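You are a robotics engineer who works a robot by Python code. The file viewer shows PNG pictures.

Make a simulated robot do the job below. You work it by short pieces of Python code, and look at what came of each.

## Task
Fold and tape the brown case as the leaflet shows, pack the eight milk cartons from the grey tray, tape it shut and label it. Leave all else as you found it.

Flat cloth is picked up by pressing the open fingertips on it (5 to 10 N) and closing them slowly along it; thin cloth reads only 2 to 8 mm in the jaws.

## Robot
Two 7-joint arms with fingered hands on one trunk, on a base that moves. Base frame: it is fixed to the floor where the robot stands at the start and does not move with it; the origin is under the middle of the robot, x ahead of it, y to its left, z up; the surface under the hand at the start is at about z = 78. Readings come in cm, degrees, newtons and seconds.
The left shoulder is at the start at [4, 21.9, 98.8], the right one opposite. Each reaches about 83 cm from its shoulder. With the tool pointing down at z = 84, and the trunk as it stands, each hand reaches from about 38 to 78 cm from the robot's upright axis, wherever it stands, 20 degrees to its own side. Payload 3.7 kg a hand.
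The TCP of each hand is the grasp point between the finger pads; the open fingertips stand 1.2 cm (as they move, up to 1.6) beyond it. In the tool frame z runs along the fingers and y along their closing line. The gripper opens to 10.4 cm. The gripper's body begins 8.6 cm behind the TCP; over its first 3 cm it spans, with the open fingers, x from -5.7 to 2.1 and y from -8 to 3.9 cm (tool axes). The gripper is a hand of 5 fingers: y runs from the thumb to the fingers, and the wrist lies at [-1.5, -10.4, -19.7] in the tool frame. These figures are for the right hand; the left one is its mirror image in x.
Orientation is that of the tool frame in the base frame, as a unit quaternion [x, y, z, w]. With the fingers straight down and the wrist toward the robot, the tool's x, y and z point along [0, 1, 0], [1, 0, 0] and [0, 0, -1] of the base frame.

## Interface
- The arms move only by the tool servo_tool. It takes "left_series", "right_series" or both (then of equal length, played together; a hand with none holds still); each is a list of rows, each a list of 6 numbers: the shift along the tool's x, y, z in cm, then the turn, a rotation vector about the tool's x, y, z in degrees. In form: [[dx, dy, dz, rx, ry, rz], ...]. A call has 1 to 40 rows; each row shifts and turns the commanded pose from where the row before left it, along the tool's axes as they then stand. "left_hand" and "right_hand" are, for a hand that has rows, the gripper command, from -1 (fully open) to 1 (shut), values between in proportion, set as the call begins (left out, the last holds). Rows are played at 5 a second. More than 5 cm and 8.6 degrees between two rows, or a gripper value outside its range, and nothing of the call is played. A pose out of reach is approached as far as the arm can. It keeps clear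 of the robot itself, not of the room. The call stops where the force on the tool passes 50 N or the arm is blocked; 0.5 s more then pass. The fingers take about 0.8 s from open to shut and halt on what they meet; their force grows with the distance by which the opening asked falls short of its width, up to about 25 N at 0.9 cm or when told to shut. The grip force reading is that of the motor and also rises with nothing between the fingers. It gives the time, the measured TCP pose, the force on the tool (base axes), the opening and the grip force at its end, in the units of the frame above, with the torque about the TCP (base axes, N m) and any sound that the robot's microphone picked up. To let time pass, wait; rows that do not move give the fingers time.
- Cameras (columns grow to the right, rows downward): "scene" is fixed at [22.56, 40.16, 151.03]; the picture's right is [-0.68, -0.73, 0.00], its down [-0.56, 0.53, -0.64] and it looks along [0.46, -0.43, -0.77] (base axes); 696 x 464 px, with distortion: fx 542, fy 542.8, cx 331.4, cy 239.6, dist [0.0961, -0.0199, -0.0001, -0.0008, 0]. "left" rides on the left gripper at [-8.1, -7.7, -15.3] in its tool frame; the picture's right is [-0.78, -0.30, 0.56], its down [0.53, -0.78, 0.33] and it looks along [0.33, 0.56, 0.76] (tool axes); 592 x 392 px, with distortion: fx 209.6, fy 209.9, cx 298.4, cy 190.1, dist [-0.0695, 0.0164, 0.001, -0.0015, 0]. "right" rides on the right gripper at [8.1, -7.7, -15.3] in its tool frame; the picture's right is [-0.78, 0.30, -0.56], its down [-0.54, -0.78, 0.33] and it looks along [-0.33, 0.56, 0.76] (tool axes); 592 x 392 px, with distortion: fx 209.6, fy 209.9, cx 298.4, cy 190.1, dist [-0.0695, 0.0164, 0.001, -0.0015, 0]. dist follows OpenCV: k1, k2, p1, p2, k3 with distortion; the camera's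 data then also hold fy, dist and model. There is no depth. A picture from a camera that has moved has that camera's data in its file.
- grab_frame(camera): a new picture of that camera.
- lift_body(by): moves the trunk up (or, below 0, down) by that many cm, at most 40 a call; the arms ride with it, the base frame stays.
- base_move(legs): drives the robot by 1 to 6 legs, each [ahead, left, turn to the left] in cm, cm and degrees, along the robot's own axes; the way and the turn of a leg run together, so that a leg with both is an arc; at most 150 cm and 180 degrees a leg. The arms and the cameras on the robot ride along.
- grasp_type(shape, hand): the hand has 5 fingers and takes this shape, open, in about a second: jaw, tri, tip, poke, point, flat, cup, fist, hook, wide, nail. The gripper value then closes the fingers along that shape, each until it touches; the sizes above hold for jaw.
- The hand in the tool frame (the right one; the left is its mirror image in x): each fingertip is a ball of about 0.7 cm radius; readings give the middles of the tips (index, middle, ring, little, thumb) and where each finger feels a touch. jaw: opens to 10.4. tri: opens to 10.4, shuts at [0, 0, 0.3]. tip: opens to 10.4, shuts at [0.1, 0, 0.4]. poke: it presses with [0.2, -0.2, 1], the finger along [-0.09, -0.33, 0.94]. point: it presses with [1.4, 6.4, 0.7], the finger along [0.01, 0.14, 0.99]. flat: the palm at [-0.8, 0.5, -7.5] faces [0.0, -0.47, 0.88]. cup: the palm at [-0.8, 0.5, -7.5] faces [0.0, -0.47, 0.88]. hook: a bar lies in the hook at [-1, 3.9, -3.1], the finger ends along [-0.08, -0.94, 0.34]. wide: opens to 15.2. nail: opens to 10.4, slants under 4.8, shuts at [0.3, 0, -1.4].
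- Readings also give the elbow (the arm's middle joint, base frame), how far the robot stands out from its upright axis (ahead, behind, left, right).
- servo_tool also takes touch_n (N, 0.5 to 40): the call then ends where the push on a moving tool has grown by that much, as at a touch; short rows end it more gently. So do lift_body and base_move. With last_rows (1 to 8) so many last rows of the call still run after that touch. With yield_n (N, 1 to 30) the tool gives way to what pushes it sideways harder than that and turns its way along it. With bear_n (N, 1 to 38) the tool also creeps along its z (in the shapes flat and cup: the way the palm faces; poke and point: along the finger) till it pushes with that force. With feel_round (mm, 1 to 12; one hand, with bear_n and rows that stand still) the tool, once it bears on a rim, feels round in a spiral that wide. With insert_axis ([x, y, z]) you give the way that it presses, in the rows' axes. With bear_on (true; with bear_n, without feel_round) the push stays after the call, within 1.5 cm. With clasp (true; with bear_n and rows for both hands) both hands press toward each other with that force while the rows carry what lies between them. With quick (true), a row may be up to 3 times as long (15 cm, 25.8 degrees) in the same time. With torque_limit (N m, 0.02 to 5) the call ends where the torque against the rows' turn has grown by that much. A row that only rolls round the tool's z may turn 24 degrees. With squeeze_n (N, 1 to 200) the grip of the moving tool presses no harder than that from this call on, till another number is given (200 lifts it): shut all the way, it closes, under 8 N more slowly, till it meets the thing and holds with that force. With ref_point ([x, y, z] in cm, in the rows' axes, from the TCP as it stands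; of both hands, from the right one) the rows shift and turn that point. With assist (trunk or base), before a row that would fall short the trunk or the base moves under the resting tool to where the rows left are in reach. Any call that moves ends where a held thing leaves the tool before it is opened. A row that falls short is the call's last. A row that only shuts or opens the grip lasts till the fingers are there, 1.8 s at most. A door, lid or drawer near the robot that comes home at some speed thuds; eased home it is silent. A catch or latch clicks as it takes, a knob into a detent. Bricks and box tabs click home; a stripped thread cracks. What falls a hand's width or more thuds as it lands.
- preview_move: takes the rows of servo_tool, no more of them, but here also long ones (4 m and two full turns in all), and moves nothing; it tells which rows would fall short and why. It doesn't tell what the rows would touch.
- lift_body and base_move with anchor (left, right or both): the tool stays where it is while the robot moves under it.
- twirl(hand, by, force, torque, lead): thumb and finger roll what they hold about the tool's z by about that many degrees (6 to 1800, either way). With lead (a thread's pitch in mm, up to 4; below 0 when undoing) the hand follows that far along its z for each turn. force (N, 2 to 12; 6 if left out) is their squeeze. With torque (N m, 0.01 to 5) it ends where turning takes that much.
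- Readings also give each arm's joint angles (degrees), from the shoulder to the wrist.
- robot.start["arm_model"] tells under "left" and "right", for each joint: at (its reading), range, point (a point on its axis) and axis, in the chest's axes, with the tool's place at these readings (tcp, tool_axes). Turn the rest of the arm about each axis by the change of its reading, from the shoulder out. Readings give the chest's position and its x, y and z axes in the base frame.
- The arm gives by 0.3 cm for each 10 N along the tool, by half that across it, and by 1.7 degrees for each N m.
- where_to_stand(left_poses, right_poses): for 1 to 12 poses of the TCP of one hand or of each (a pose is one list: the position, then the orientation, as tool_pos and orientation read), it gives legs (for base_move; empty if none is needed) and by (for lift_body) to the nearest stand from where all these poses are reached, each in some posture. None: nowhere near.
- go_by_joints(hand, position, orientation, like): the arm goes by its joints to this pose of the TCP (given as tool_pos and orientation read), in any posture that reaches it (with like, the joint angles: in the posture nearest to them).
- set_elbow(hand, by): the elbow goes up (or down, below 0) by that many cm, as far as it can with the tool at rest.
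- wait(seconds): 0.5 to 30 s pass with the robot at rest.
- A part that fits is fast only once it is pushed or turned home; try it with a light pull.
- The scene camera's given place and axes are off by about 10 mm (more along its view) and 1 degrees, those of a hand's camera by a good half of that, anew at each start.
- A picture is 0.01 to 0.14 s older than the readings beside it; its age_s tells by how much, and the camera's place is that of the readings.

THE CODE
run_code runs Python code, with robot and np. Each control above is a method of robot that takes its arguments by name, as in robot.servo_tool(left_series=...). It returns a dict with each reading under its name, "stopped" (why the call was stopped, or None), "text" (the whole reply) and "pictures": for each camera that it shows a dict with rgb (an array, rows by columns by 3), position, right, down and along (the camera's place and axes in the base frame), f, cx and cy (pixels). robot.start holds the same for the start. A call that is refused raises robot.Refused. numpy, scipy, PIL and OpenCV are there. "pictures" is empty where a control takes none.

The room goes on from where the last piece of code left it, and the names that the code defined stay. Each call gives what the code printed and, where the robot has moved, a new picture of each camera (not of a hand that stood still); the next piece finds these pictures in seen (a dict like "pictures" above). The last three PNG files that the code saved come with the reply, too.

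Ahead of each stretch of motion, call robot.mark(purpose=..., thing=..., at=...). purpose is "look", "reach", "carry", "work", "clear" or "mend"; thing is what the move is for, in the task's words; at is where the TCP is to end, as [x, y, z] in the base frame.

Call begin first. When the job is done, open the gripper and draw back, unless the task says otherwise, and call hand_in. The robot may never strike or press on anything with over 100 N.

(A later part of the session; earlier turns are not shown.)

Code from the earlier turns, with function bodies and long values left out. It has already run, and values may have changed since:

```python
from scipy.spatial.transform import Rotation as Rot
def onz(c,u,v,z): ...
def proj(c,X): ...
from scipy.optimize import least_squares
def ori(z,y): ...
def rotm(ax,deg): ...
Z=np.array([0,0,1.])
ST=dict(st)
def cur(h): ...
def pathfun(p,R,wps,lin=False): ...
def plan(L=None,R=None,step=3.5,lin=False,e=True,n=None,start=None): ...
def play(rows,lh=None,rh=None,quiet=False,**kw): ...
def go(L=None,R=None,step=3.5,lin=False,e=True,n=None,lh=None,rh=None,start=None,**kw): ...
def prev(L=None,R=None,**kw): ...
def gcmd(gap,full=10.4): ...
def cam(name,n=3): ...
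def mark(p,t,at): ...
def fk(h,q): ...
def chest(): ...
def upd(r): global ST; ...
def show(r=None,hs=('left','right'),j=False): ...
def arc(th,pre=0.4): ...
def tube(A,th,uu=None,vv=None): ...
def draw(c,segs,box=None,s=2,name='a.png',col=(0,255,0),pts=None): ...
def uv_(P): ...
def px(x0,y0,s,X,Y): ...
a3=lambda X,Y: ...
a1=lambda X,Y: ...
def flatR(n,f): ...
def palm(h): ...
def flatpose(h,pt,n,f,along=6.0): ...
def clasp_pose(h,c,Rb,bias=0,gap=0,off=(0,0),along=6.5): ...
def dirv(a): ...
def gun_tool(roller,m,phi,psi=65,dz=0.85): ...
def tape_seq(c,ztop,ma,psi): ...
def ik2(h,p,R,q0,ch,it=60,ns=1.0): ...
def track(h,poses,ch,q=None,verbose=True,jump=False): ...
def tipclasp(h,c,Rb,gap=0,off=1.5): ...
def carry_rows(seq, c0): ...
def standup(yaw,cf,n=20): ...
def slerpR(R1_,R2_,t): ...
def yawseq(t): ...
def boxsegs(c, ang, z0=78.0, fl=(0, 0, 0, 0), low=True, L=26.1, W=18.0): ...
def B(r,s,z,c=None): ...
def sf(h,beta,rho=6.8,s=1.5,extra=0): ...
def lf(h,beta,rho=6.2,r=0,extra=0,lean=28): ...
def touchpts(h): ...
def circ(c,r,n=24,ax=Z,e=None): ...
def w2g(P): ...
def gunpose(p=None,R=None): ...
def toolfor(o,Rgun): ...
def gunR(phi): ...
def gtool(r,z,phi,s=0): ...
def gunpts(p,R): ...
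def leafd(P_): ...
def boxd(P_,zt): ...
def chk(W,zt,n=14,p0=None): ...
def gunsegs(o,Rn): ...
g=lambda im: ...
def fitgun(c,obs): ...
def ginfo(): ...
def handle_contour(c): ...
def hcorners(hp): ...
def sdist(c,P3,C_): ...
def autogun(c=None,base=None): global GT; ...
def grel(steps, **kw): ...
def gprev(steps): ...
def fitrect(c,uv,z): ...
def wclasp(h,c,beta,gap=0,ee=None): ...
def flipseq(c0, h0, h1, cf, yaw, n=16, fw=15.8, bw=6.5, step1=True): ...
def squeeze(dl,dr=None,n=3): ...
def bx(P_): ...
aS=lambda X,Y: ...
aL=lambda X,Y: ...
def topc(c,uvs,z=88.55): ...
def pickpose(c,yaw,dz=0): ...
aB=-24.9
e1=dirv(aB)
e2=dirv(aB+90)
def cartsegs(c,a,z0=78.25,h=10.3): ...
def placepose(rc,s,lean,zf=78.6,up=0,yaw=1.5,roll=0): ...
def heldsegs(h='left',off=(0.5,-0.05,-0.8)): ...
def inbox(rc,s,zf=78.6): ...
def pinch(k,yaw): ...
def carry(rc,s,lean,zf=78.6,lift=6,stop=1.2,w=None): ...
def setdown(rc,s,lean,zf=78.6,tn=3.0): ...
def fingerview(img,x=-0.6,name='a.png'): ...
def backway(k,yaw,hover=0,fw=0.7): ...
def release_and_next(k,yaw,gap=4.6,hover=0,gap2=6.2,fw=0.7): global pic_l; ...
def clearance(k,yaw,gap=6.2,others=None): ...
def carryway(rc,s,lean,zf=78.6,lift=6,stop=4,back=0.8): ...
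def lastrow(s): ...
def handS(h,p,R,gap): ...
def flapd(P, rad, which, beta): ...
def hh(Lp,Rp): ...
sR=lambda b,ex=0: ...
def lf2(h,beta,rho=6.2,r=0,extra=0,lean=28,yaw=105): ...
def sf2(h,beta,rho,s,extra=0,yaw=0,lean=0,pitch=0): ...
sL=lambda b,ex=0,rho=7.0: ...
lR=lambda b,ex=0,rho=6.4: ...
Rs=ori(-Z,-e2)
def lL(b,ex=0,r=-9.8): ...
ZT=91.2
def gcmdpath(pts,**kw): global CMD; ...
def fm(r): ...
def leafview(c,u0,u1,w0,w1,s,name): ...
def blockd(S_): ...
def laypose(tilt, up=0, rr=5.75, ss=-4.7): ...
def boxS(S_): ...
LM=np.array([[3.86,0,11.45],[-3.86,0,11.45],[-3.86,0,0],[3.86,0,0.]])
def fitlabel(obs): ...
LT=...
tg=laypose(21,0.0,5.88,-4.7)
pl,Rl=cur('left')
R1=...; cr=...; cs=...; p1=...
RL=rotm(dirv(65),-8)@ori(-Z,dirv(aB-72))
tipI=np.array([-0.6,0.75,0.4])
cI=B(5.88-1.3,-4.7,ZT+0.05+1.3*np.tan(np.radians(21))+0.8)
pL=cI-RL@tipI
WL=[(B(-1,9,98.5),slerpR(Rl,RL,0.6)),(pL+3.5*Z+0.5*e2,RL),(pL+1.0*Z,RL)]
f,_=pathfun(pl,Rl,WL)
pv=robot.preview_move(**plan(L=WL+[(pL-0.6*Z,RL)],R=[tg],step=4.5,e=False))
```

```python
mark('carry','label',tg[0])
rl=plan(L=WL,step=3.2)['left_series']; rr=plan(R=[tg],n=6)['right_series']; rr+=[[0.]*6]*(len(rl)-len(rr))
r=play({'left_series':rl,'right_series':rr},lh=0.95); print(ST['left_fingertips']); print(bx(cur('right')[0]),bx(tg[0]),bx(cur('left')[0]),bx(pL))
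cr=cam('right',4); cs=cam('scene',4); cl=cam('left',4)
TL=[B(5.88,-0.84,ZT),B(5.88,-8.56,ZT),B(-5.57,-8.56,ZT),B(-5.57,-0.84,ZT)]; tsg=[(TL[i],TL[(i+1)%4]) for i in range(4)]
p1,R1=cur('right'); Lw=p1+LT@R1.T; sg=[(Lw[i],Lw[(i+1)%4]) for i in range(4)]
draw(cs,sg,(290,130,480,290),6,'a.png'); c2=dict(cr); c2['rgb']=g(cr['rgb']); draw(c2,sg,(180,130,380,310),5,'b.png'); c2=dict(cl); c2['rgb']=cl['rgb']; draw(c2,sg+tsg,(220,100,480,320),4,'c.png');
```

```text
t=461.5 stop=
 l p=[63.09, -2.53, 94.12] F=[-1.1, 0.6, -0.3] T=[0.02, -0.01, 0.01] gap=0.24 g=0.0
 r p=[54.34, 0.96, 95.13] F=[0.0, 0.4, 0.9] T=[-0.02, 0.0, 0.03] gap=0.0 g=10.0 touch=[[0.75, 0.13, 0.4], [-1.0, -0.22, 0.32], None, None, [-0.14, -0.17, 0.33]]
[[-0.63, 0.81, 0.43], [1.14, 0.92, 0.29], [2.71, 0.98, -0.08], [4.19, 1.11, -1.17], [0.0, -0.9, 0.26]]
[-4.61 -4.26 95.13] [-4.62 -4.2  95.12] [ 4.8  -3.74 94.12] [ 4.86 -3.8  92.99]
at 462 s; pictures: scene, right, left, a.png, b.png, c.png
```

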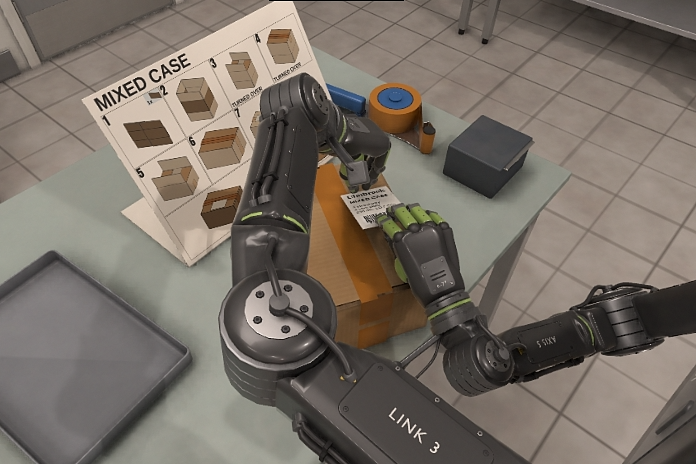

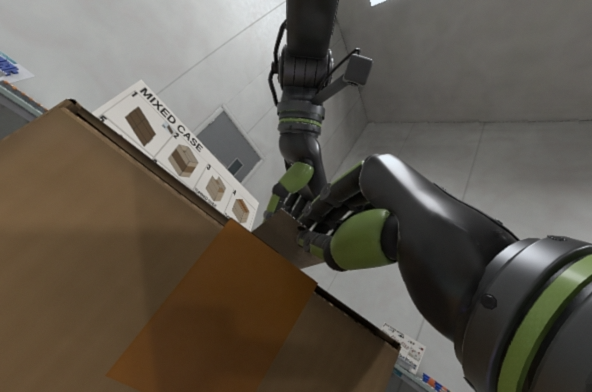

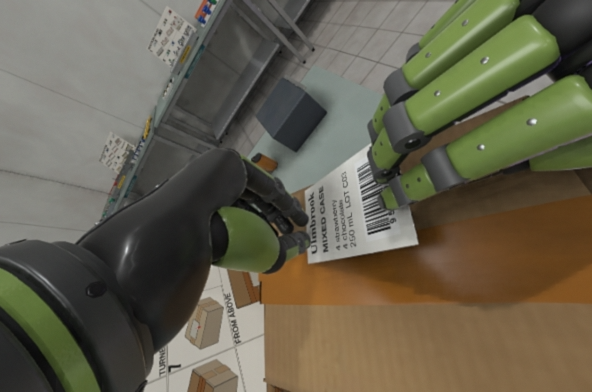

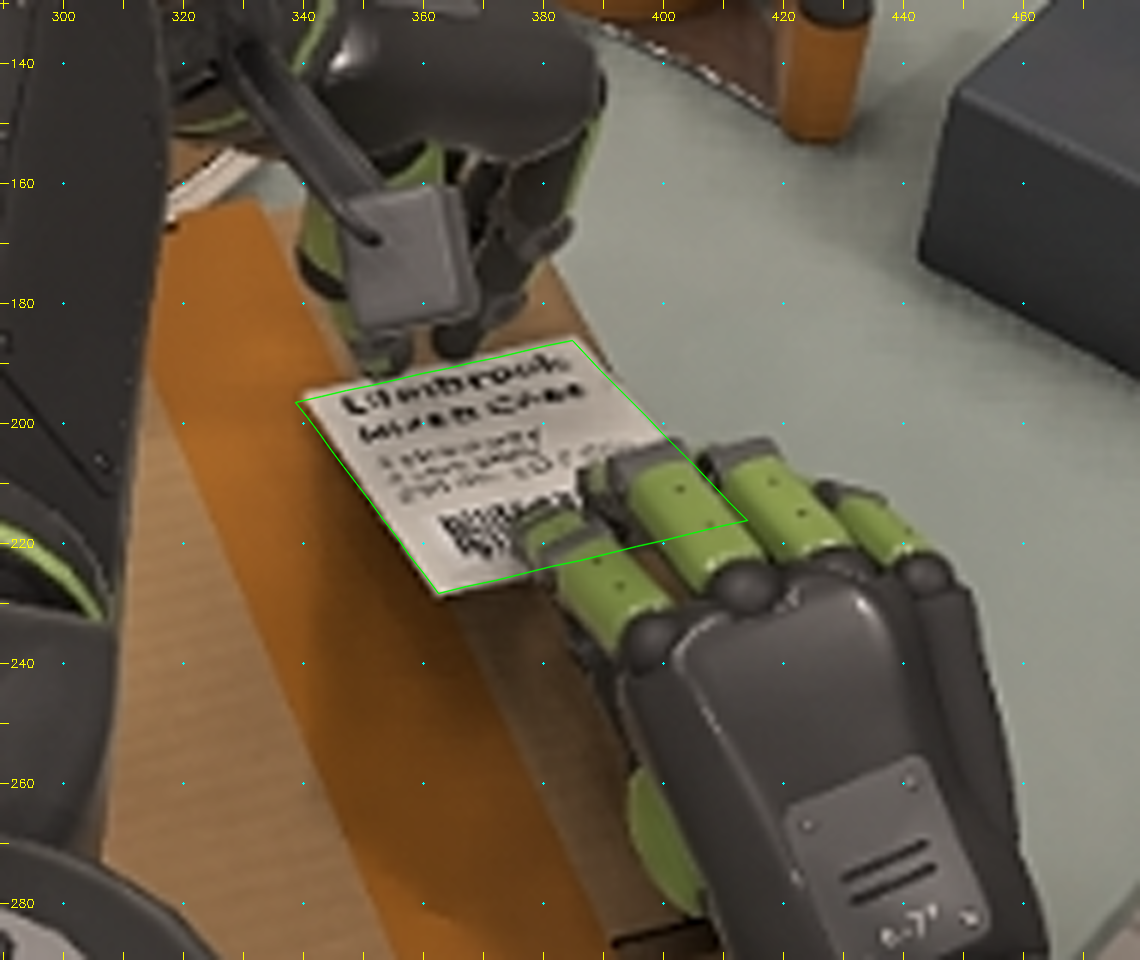

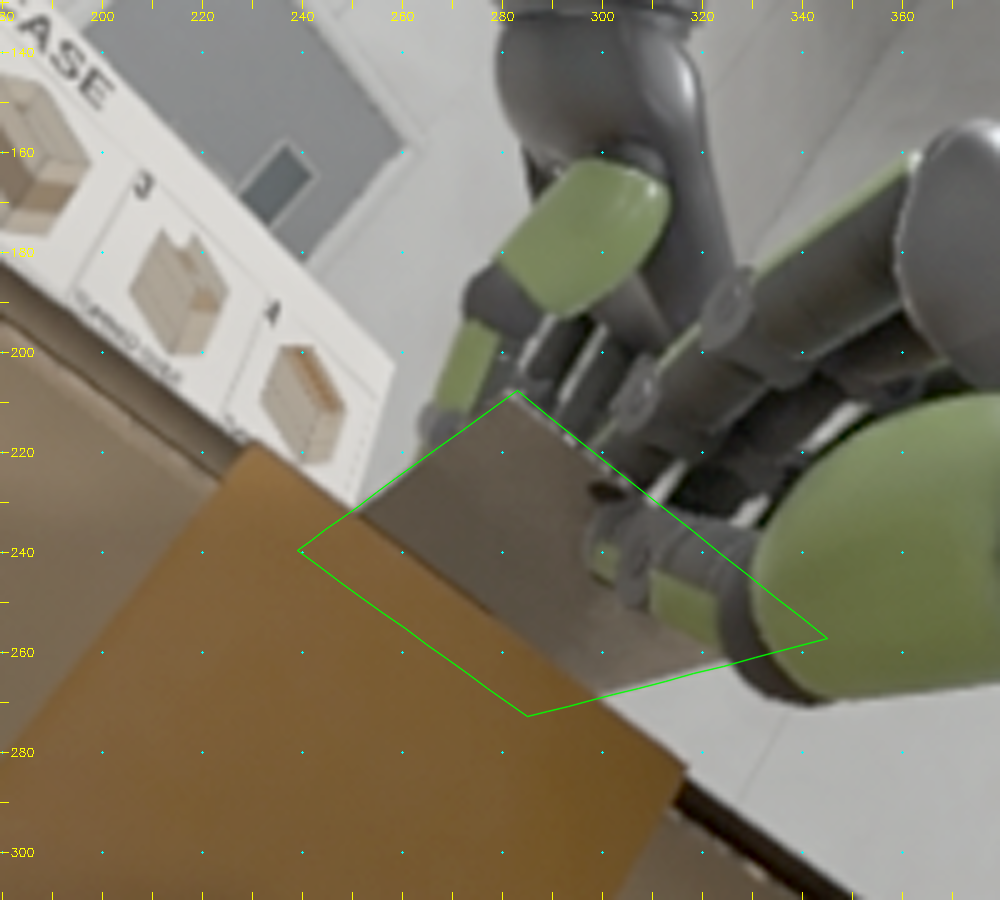

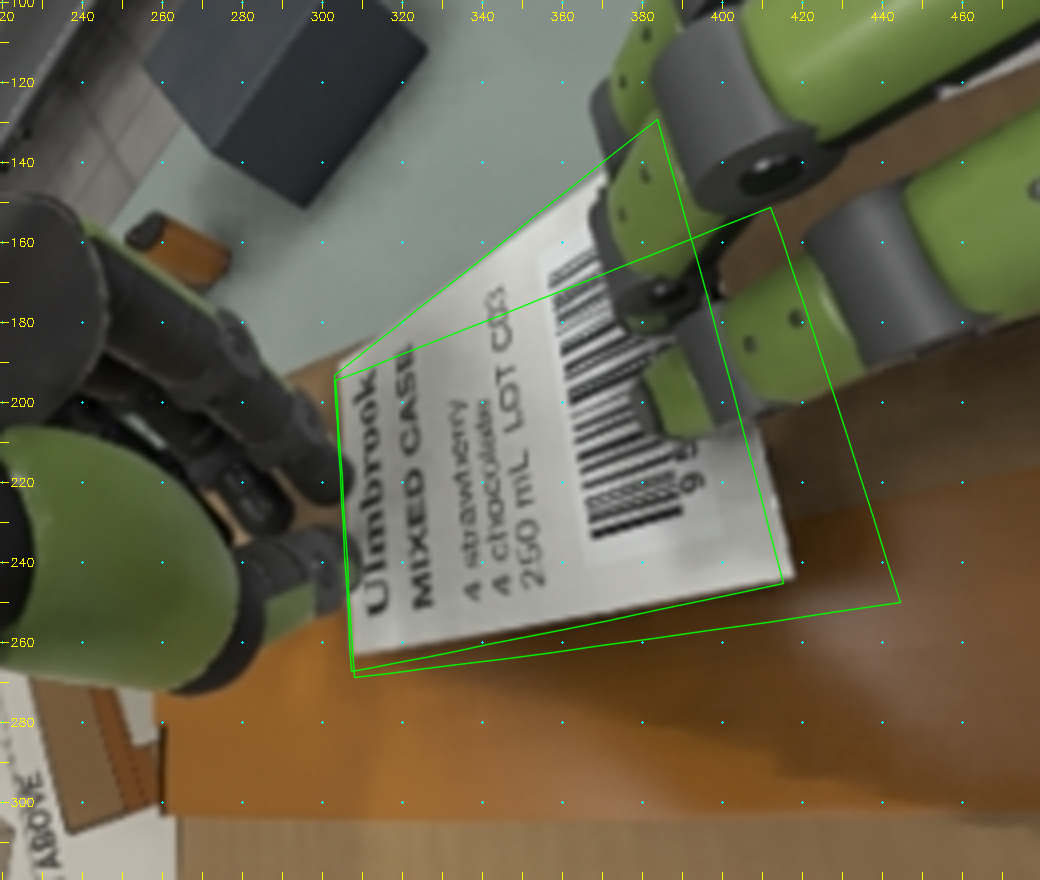

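```python
print(ST.keys() if hasattr(ST,'keys') else ST)
print('pL',pL,bx(pL),'RL',RL,'tipI',tipI)
print('tg',tg)
print('LT',LT)
print('TL',TL)
```

```text
dict_keys(['stopped', 'text', 'time', 'left_tool_pos', 'left_orientation', 'left_wrist_force', 'left_torque', 'left_finger_gap', 'left_grip_force', 'left_shape', 'left_fingertips', 'left_joint angles', 'left_elbow', 'right_tool_pos', 'right_orientation', 'right_wrist_force', 'right_torque', 'right_finger_gap', 'right_grip_force', 'right_shape', 'right_fingertips', 'right_touch', 'right_joint angles', 'right_elbow', "left joints allow a turn about the tool's z of", "right joints allow a turn about the tool's z of", 'trunk travel left (down, up)', 'robot x, y, heading', 'stands out', 'chest position', 'chest axes'])
pL [63.12053939 -2.61246519 92.99207385] [ 4.86 -3.8  92.99] RL [[ 0.98437367 -0.12287704  0.12613367]
 [-0.11622747 -0.99147956 -0.05881709]
 [ 0.13228622  0.0432378  -0.99026807]] tipI [-0.6   0.75  0.4 ]
tg (array([54.35450731,  1.01913826, 95.12206256]), array([[ 0.3389729 ,  0.31978193,  0.8847807 ],
       [ 0.93062979,  0.02391007, -0.36518009],
       [-0.13793316,  0.94718944, -0.28949372]]))
LT [[ 2.96202647 -0.20266331 11.30090243]
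 [-4.65639313 -1.40950878 10.98214401]
 [-4.32055537 -0.51583838 -0.42798597]
 [ 3.29786422  0.69100709 -0.10922755]]
TL [array([65.29256633, -0.35602188, 91.2       ]), array([62.04216985, -7.35840167, 91.2       ]), array([51.65651588, -2.53754161, 91.2       ]), array([54.90691236,  4.46483818, 91.2       ])]
at 462 s; pictures: none, as the robot has not moved
```

```python
show(j=True)
c=cam('scene'); cl=cam('left'); cr=cam('right')
uv=proj(c,np.array(TL)); print(uv)
x0,y0=(uv.min(0)-70).astype(int); x1,y1=(uv.max(0)+70).astype(int)
draw(c,tsg,(max(x0,0),max(y0,0),x1,y1),4,'a.png')
draw(cl,tsg,None,2,'b.png')
draw(cr,tsg,None,2,'c.png')
```

```text
t=461.5 stop=
 l p=[63.09, -2.53, 94.12] F=[-1.1, 0.6, -0.3] T=[0.02, -0.01, 0.01] gap=0.24 g=0.0 q=[95.2, 12.1, -92.7, 59.2, 123.7, -61.8, -59.8] el=[42.21, 28.81, 112.57]
 r p=[54.34, 0.96, 95.13] F=[0.0, 0.4, 0.9] T=[-0.02, 0.0, 0.03] gap=0.0 g=10.0 touch=[[0.75, 0.13, 0.4], [-1.0, -0.22, 0.32], None, None, [-0.14, -0.17, 0.33]] q=[25.4, 3.7, -66.4, 107.4, -82.6, -84.6, 59.7] el=[25.09, -20.23, 81.63]
[[338.04966476 197.16353582]
 [383.97331842 186.59177865]
 [412.30542751 239.0233297 ]
 [362.77173341 251.48644351]]
at 462 s; pictures: a.png, b.png, c.png
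```

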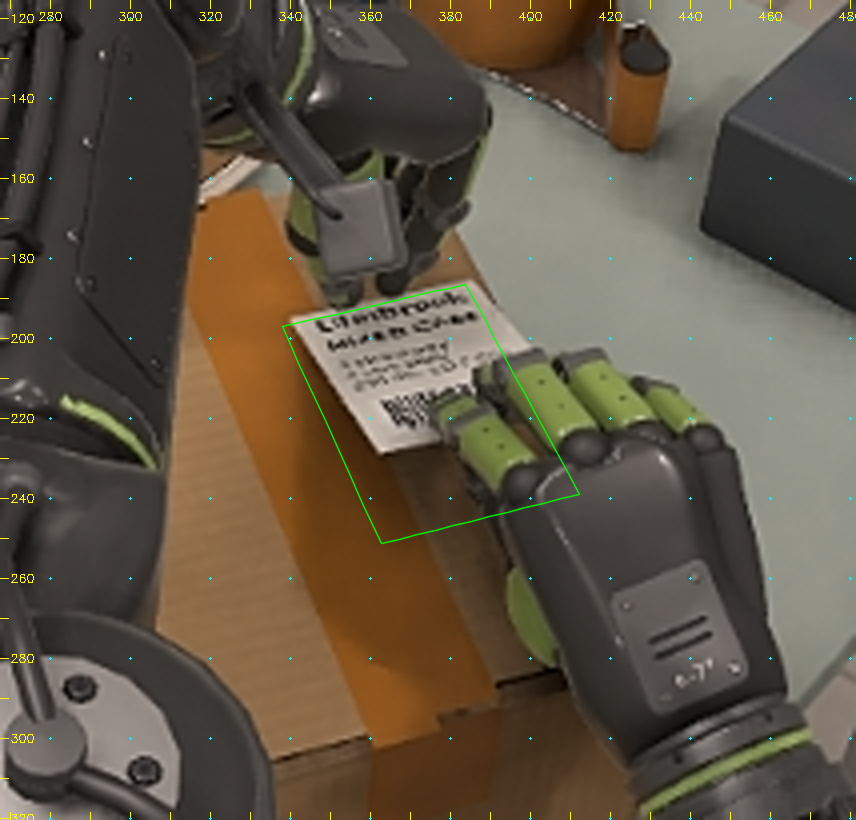

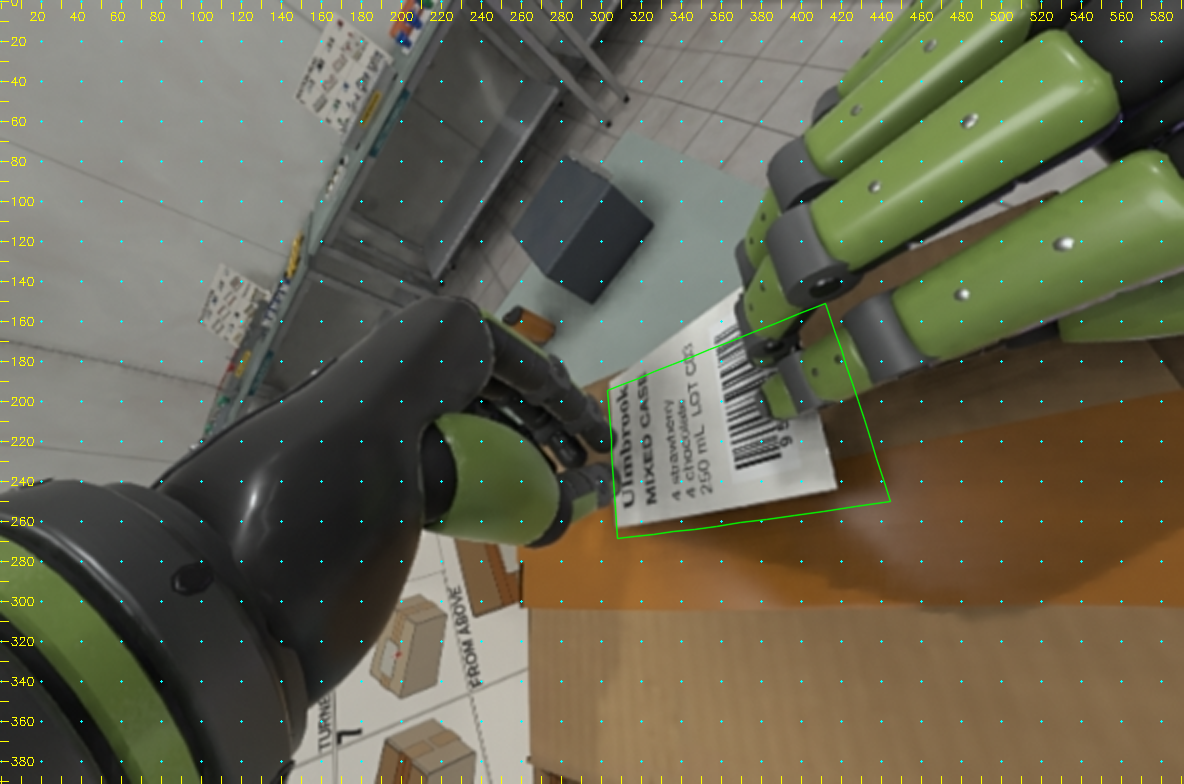

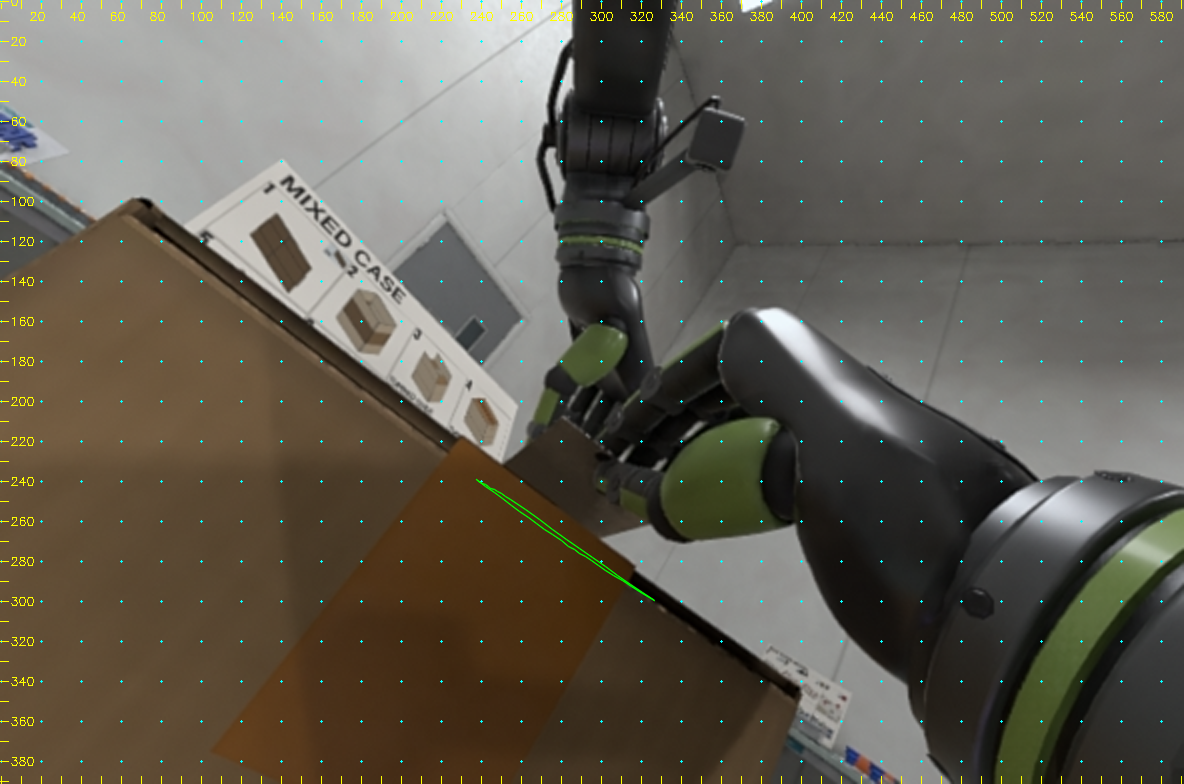

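```python
mark('work','label',pL)
r=go(L=[(pL-0.35*Z,RL)],n=8,e=False,touch_n=2.5)
print(bx(cur('left')[0]),bx(cur('right')[0]),touchpts('left'))
```

```text
t=463.6 stop=stopped in row 8 (left hand): the force on the tool changed by as much as was asked; the commanded pose now li
 l p=[63.34, -2.67, 93.03] F=[0.5, 0.5, 0.5] T=[-0.02, 0.03, -0.02] gap=0.24 g=0.1 touch=[None, None, None, None, [-0.3, -1.2, 1.24]]
[ 5.08 -3.76 93.03] [-4.62 -4.25 95.14] [None, None, None, None, array([63.34, -1.52, 91.71])]
at 464 s; pictures: scene, left
```

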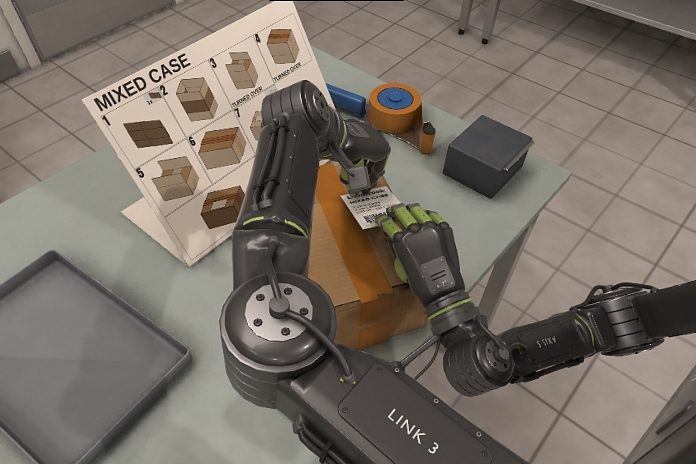

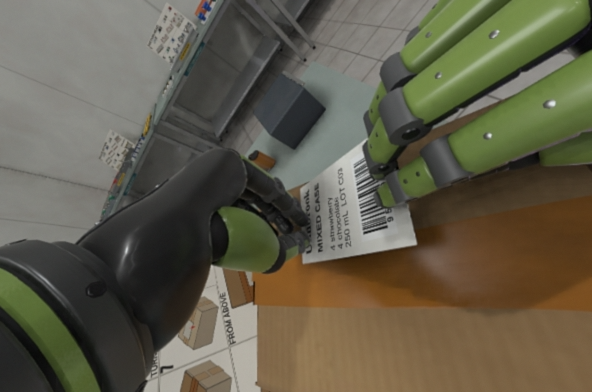

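```python
mark('work','label',cur('left')[0])
r=upd(robot.servo_tool(left_series=[[0]*6]*3,bear_n=3.5,bear_on=True)); show(r)
print(bx(cur('left')[0]),touchpts('left'))
p,R=cur('right')
p1=p-2.6*e1+1.15*Z
mark('clear','label',p1)
rows=plan(R=[(p1,R)],n=6,e=True)
rows['right_series']=[[0]*6]*2+list(rows['right_series'])
r=play(rows,rh=gcmd(1.3))
show(r,('left',))
print(bx(cur('left')[0]),bx(cur('right')[0]),touchpts('left'),touchpts('right'))
c=cam('scene'); cl=cam('left')
draw(c,tsg,(268,116,482,321),4,'a.png')
draw(cl,tsg,(200,80,520,330),3,'b.png')
```

```text
t=464.7 stop=
 l p=[63.17, -2.72, 93.05] F=[-0.1, 0.8, 4.6] T=[0.02, -0.04, -0.03] gap=0.51 g=0.0 touch=[None, None, None, None, [-0.28, -1.21, 1.18]]
 r p=[54.32, 0.97, 95.13] F=[-0.3, 0.0, -1.1] T=[0.01, 0.03, 0.02] gap=0.0 g=10.2 touch=[[0.73, 0.09, 0.39], [-1.01, -0.19, 0.3], None, None, [-0.13, -0.08, 0.32]]
  left_mean force: [0.55, 0.05, 2.6]
  left_still pressing with: 3.5
  right_mean force: [0.17, -0.22, -0.24]
[ 4.95 -3.88 93.05] [None, None, None, None, array([63.18, -1.56, 91.79])]
t=467.4 stop=
 r p=[51.99, 2.04, 96.36] F=[-0.4, -0.6, -0.7] T=[0.0, -0.01, 0.0] gap=1.2 g=0.0
  left_still pressing with: 3.5
t=467.4 stop=
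 l p=[63.21, -2.77, 92.52] F=[-0.3, 0.2, 0.4] T=[0.01, 0.0, -0.02] gap=0.3 g=0.0 touch=[None, None, None, None, [-0.3, -1.26, 1.16]]
  left_still pressing with: 3.5
[ 5.01 -3.91 92.52] [-7.19 -4.27 96.36] [None, None, None, None, array([63.21, -1.56, 91.27])] [None, None, None, None, None]
at 467 s; pictures: scene, right, left, a.png, b.png
```

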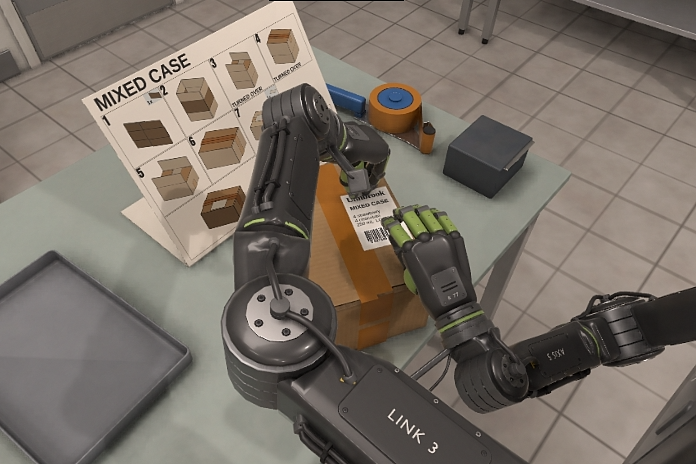

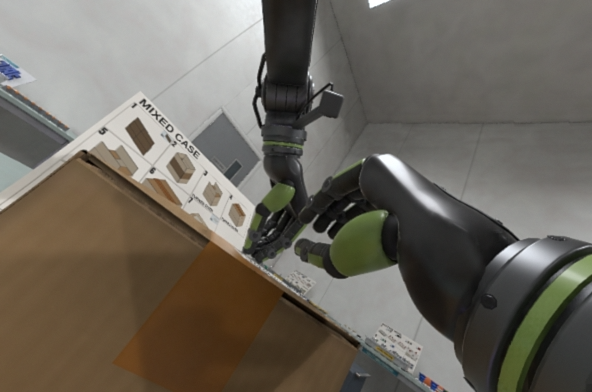

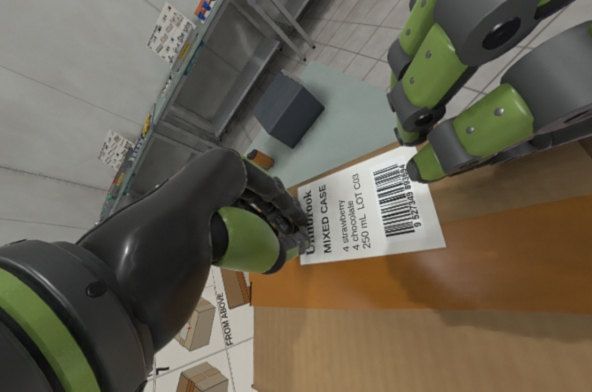

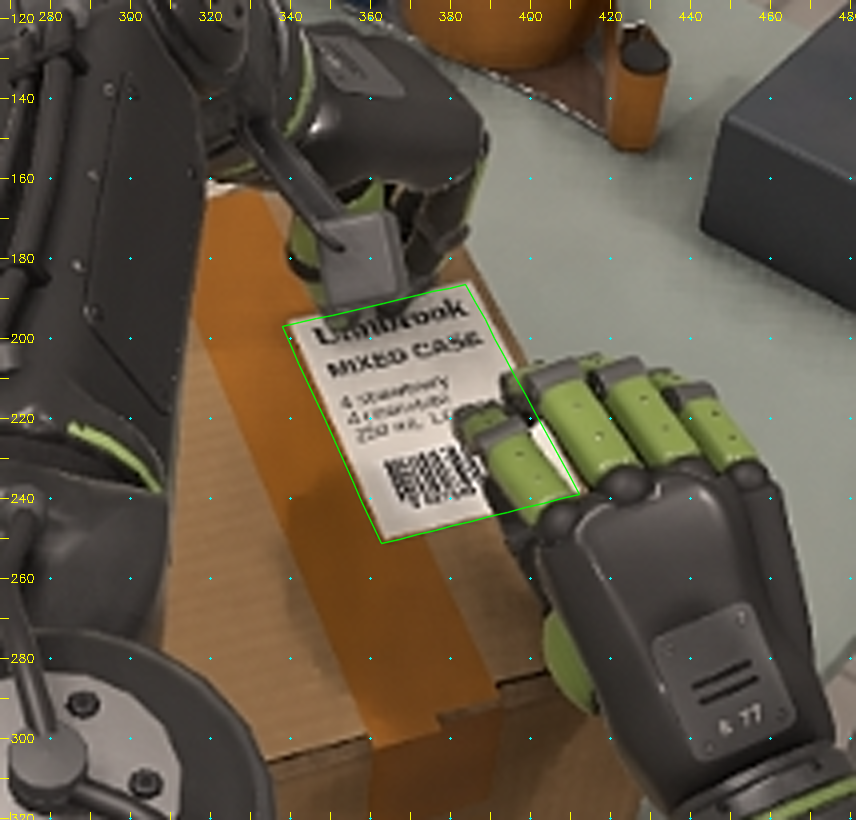

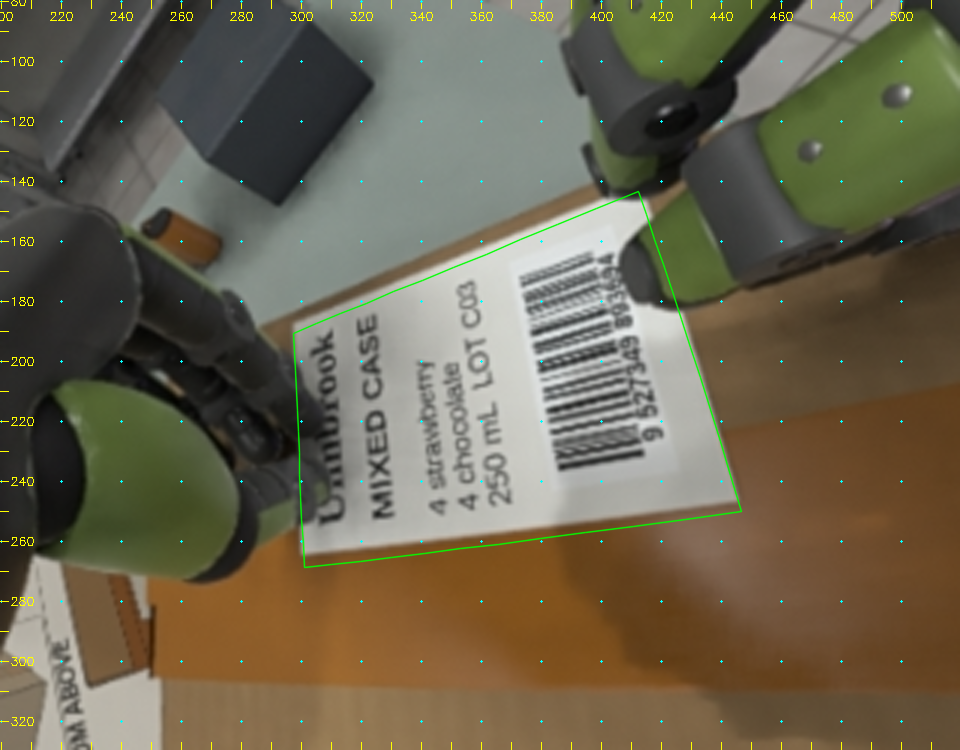

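```python
p,R=cur('right'); print(p,R.round(2)); show(j=True)
print(ST['chest position'],ST['robot x, y, heading'])
for tgt,Rt in [((44,-14,106),rotm(Z,15)@R),((44,-16,106),rotm(Z,10)@rotm(R[:,2],-20)@R),((45,-12,105),R)]:
    w=[(p-2*e1+4*Z-1.0*e2,R),(np.array(tgt,float),Rt)]
    print(prev(R=w))
pl,Rl=cur('left')
print(Rl.round(2), [bx(pl+Rl@np.array(t)) for t in ST['left_fingertips']] if np.abs(np.array(ST['left_fingertips'])).max()<20 else [bx(t) for t in ST['left_fingertips']])
```

```text
[51.99  2.04 96.36] [[ 0.34  0.32  0.88]
 [ 0.93  0.02 -0.37]
 [-0.14  0.95 -0.29]]
t=467.4 stop=
 l p=[63.21, -2.77, 92.52] F=[-0.3, 0.2, 0.4] T=[0.01, 0.0, -0.02] gap=0.3 g=0.0 touch=[None, None, None, None, [-0.3, -1.26, 1.16]] q=[93.5, 11.8, -92.7, 58.9, 122.5, -60.6, -59.8] el=[41.98, 28.63, 111.59]
 r p=[51.99, 2.04, 96.36] F=[-0.4, -0.6, -0.7] T=[0.0, -0.01, 0.0] gap=1.2 g=0.0 q=[24.1, 1.4, -68.2, 110.1, -84.9, -86.3, 55.5] el=[24.12, -18.88, 81.57]
  left_still pressing with: 3.5
[6.59, 2.08, 109.95] [6.93, 2.22, 0.1]
right hand would fall short: row 6, 7 (row 6: joint 4 at its end (1 is at the shoulder); short by 4.1 cm and 3.0 degrees; the last pose is in reach with the trunk moved by -30.0 cm; with assist the robot looks for a place from which the rows are in reach)
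right fingertips at the last pose, as now bent (base frame): [[44.9, -13.4, 107.0], [44.6, -15.1, 107.2], [44.2, -16.7, 107.6], [43.0, -18.0, 108.4], [43.9, -14.2, 104.5]]
{'stopped': None, 'text': 'right hand would fall short: row 6, 7 (row 6: joint 4 at its end (1 is at the shoulder); short by 4.1 cm and 3.0 degrees; the last pose is in reach with the trunk moved by -30.0 cm; with assist the robot looks for a place from which the rows are in reach)\nright fingertips at the last pose, as now bent (base frame): [[44.9, -13.4, 107.0], [44.6, -15.1, 107.2], [44.2, -16.7, 107.6], [43.0, -18.0, 108.4], [43.9, -14.2, 104.5]]', 'right hand would fall short': 'row 6, 7 (row 6: joint 4 at its end (1 is at the shoulder); short by 4.1 cm and 3.0 degrees; the last pose is in reach with the trunk moved by -30.0 cm; with assist the robot looks for a place from which the rows are in reach)', 'right fingertips at the last pose, as now bent (base frame)': [[44.9, -13.4, 107.0], [44.6, -15.1, 107.2], [44.2, -16.7, 107.6], [43.0, -18.0, 108.4], [43.9, -14.2, 104.5]], 'pictures': {}}
right hand would fall short: row 6, 7, 8 (row 6: joint 4 at its end (1 is at the shoulder); short by 2.6 cm and 3.0 degrees; the last pose is in reach with the trunk moved by -30.0 cm; with assist the robot looks for a place from which the rows are in reach)
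right fingertips at the last pose, as now bent (base frame): [[44.9, -15.0, 106.7], [44.7, -16.6, 107.4], [44.3, -18.0, 108.4], [43.2, -19.0, 109.6], [43.8, -16.7, 104.6]]
{'stopped': None, 'text': 'right hand would fall short: row 6, 7, 8 (row 6: joint 4 at its end (1 is at the shoulder); short by 2.6 cm and 3.0 degrees; the last pose is in reach with the trunk moved by -30.0 cm; with assist the robot looks for a place from which the rows are in reach)\nright fingertips at the last pose, as now bent (base frame): [[44.9, -15.0, 106.7], [44.7, -16.6, 107.4], [44.3, -18.0, 108.4], [43.2, -19.0, 109.6], [43.8, -16.7, 104.6]]', 'right hand would fall short': 'row 6, 7, 8 (row 6: joint 4 at its end (1 is at the shoulder); short by 2.6 cm and 3.0 degrees; the last pose is in reach with the trunk moved by -30.0 cm; with assist the robot looks for a place from which the rows are in reach)', 'right fingertips at the last pose, as now bent (base frame)': [[44.9, -15.0, 106.7], [44.7, -16.6, 107.4], [44.3, -18.0, 108.4], [43.2, -19.0, 109.6], [43.8, -16.7, 104.6]], 'pictures': {}}
right hand would fall short: row 7 (row 7: joint 4 at its end (1 is at the shoulder); short by 2.6 cm and 0.0 degrees; the last pose is in reach with the trunk moved by 5.0 cm; with assist the robot looks for a place from which the rows are in reach)
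right fingertips at the last pose, as now bent (base frame): [[46.0, -11.6, 106.0], [45.3, -13.2, 106.2], [44.5, -14.6, 106.6], [43.0, -15.6, 107.4], [44.8, -12.2, 103.5]]
{'stopped': None, 'text': 'right hand would fall short: row 7 (row 7: joint 4 at its end (1 is at the shoulder); short by 2.6 cm and 0.0 degrees; the last pose is in reach with the trunk moved by 5.0 cm; with assist the robot looks for a place from which the rows are in reach)\nright fingertips at the last pose, as now bent (base frame): [[46.0, -11.6, 106.0], [45.3, -13.2, 106.2], [44.5, -14.6, 106.6], [43.0, -15.6, 107.4], [44.8, -12.2, 103.5]]', 'right hand would fall short': 'row 7 (row 7: joint 4 at its end (1 is at the shoulder); short by 2.6 cm and 0.0 degrees; the last pose is in reach with the trunk moved by 5.0 cm; with assist the robot looks for a place from which the rows are in reach)', 'right fingertips at the last pose, as now bent (base frame)': [[46.0, -11.6, 106.0], [45.3, -13.2, 106.2], [44.5, -14.6, 106.6], [43.0, -15.6, 107.4], [44.8, -12.2, 103.5]], 'pictures': {}}
[[ 0.99 -0.12  0.12]
 [-0.11 -0.99 -0.06]
 [ 0.13  0.05 -0.99]] [array([ 4.77, -4.96, 92.07]), array([ 6.4 , -4.42, 92.42]), array([ 7.85, -3.99, 93.  ]), array([ 9.13, -3.64, 94.28]), array([ 4.72, -2.98, 92.24])]
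at 467 s; pictures: scene
```

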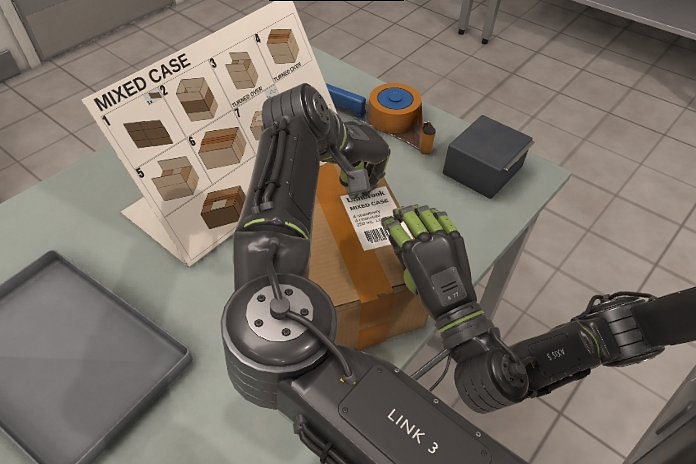

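```python
p,R=cur('right')
for tgt,Rt in [((49,-22,104),R),((48,-25,104),rotm(Z,10)@R),((47,-24,103),rotm(R[:,2],-15)@R)]:
    w=[(p-0.5*e1+4*Z-3.0*e2,R),(np.array(tgt,float),Rt)]
    r_=prev(R=w)
```

```text
right hand would fall short: row 7, 8 (row 7: joint 4 at its end (1 is at the shoulder); short by 2.8 cm and 0.0 degrees; the last pose is in reach with the trunk moved by 5.0 cm; with assist the robot looks for a place from which the rows are in reach)
right fingertips at the last pose, as now bent (base frame): [[50.0, -21.6, 105.1], [49.3, -23.2, 105.2], [48.5, -24.6, 105.7], [47.0, -25.6, 106.4], [48.8, -22.2, 102.5]]
right hand would fall short: row 6, 7, 8, 9 (row 6: joint 4 at its end (1 is at the shoulder); short by 1.2 cm and 1.0 degrees; the last pose is in reach with the trunk moved by 10.0 cm; with assist the robot looks for a place from which the rows are in reach)
right fingertips at the last pose, as now bent (base frame): [[48.9, -24.5, 105.1], [48.5, -26.1, 105.2], [47.9, -27.7, 105.6], [46.6, -28.9, 106.4], [47.8, -25.2, 102.5]]
right hand would fall short: row 6, 7, 8 (row 6: joint 4 at its end (1 is at the shoulder); short by 3.5 cm and 2.0 degrees; the last pose is in reach with the trunk moved by 10.0 cm; with assist the robot looks for a place from which the rows are in reach)
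right fingertips at the last pose, as now bent (base frame): [[48.1, -23.3, 103.8], [47.5, -24.8, 104.4], [46.9, -26.2, 105.2], [45.5, -27.0, 106.3], [46.7, -24.5, 101.6]]
at 467 s; pictures: scene
```

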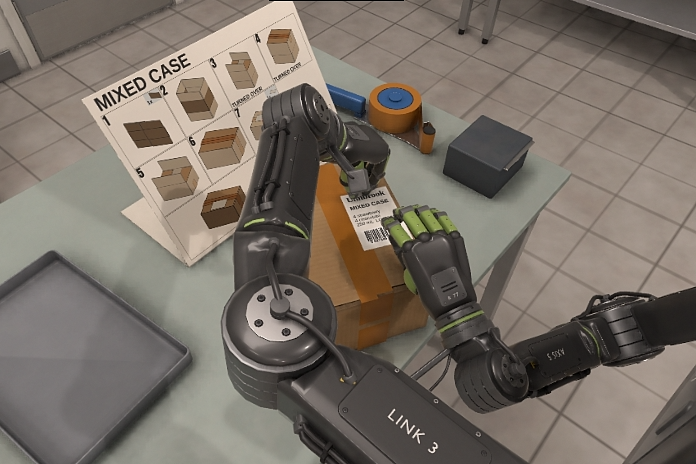

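```python
p,R=cur('right')
cands=[((54,-22,103),R),((52,-24,101),rotm(e2,20)@R),((50,-25,101),rotm(np.array([0,1.,0]),30)@rotm(Z,10)@R),((53,-26,102),rotm(Z,10)@R)]
for tgt,Rt in cands:
    w=[(p+0.0*e1+4*Z-3.0*e2,R),(np.array(tgt,float),Rt)]
    r_=prev(R=w)
```

```text
every row is in reach
right fingertips at the last pose, as now bent (base frame): [[55.0, -21.6, 104.1], [54.3, -23.2, 104.2], [53.5, -24.6, 104.7], [52.0, -25.6, 105.4], [53.8, -22.2, 101.5]]
right hand would fall short: row 7, 8 (row 7: joint 4 at its end (1 is at the shoulder); short by 3.6 cm and 3.0 degrees; the last pose is in reach with the trunk moved by 10.0 cm; with assist the robot looks for a place from which the rows are in reach)
right fingertips at the last pose, as now bent (base frame): [[53.3, -23.8, 101.7], [52.7, -25.3, 101.9], [52.0, -26.9, 102.3], [50.8, -27.9, 103.3], [51.4, -24.0, 99.6]]
right hand would fall short: row 5, 6, 7, 8 (row 5: joint 4 at its end (1 is at the shoulder); short by 0.9 cm and 1.0 degrees; the last pose is in reach with the trunk moved by -15.0 cm; with assist the robot looks for a place from which the rows are in reach)
right fingertips at the last pose, as now bent (base frame): [[51.4, -24.4, 101.5], [51.1, -26.1, 101.8], [50.8, -27.7, 102.4], [50.0, -28.9, 103.7], [49.2, -25.2, 99.8]]
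every row is in reach
right fingertips at the last pose, as now bent (base frame): [[53.9, -25.5, 103.1], [53.5, -27.1, 103.2], [53.0, -28.7, 103.6], [51.6, -29.9, 104.4], [52.9, -26.2, 100.5]]
at 467 s; pictures: scene
```

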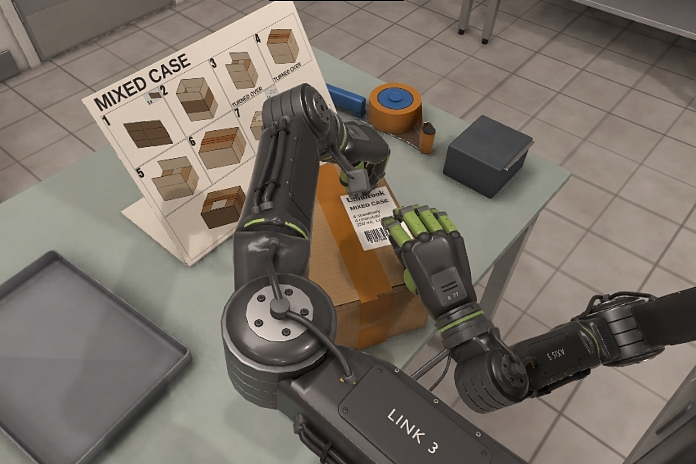

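```python
p,R=cur('right')
tgt=np.array([53,-26,102.])
mark('clear','label',tgt)
r=go(R=[(p+4*Z-3.0*e2,R),(tgt,rotm(Z,10)@R)],rh=gcmd(4.0))
pl,Rl=cur('left')
mark('work','label',pl-1.5*e1)
rows=plan(L=[(pl-1.5*e1,Rl)],n=4,e=False)
rows['left_series']=[[0]*6]*6+list(rows['left_series'])
r=play(rows,bear_n=10,bear_on=True)
print(bx(cur('left')[0]),[None if t is None else bx(t) for t in touchpts('left')])
c=cam('scene'); cl=cam('left')
draw(c,tsg,(268,116,482,321),4,'a.png')
draw(cl,tsg,(200,80,520,330),3,'b.png')
```

```text
t=470.6 stop=
 r p=[52.79, -26.18, 102.14] F=[0.5, 0.0, -0.8] T=[0.01, 0.01, -0.01] gap=3.81 g=0.0
  left_still pressing with: 3.5
t=473.1 stop=
 l p=[62.26, -2.39, 92.46] F=[4.4, -1.2, 12.3] T=[-0.05, 0.04, 0.01] gap=0.28 g=0.1 touch=[[-1.05, 1.01, 1.19], None, None, None, [-0.14, -1.19, 1.17]]
  left_still pressing with: 10
[ 3.99 -3.96 92.46] [array([ 3.5 , -5.26, 91.19]), None, None, None, array([ 3.66, -2.88, 91.22])]
at 473 s; pictures: scene, right, left, a.png, b.png
```

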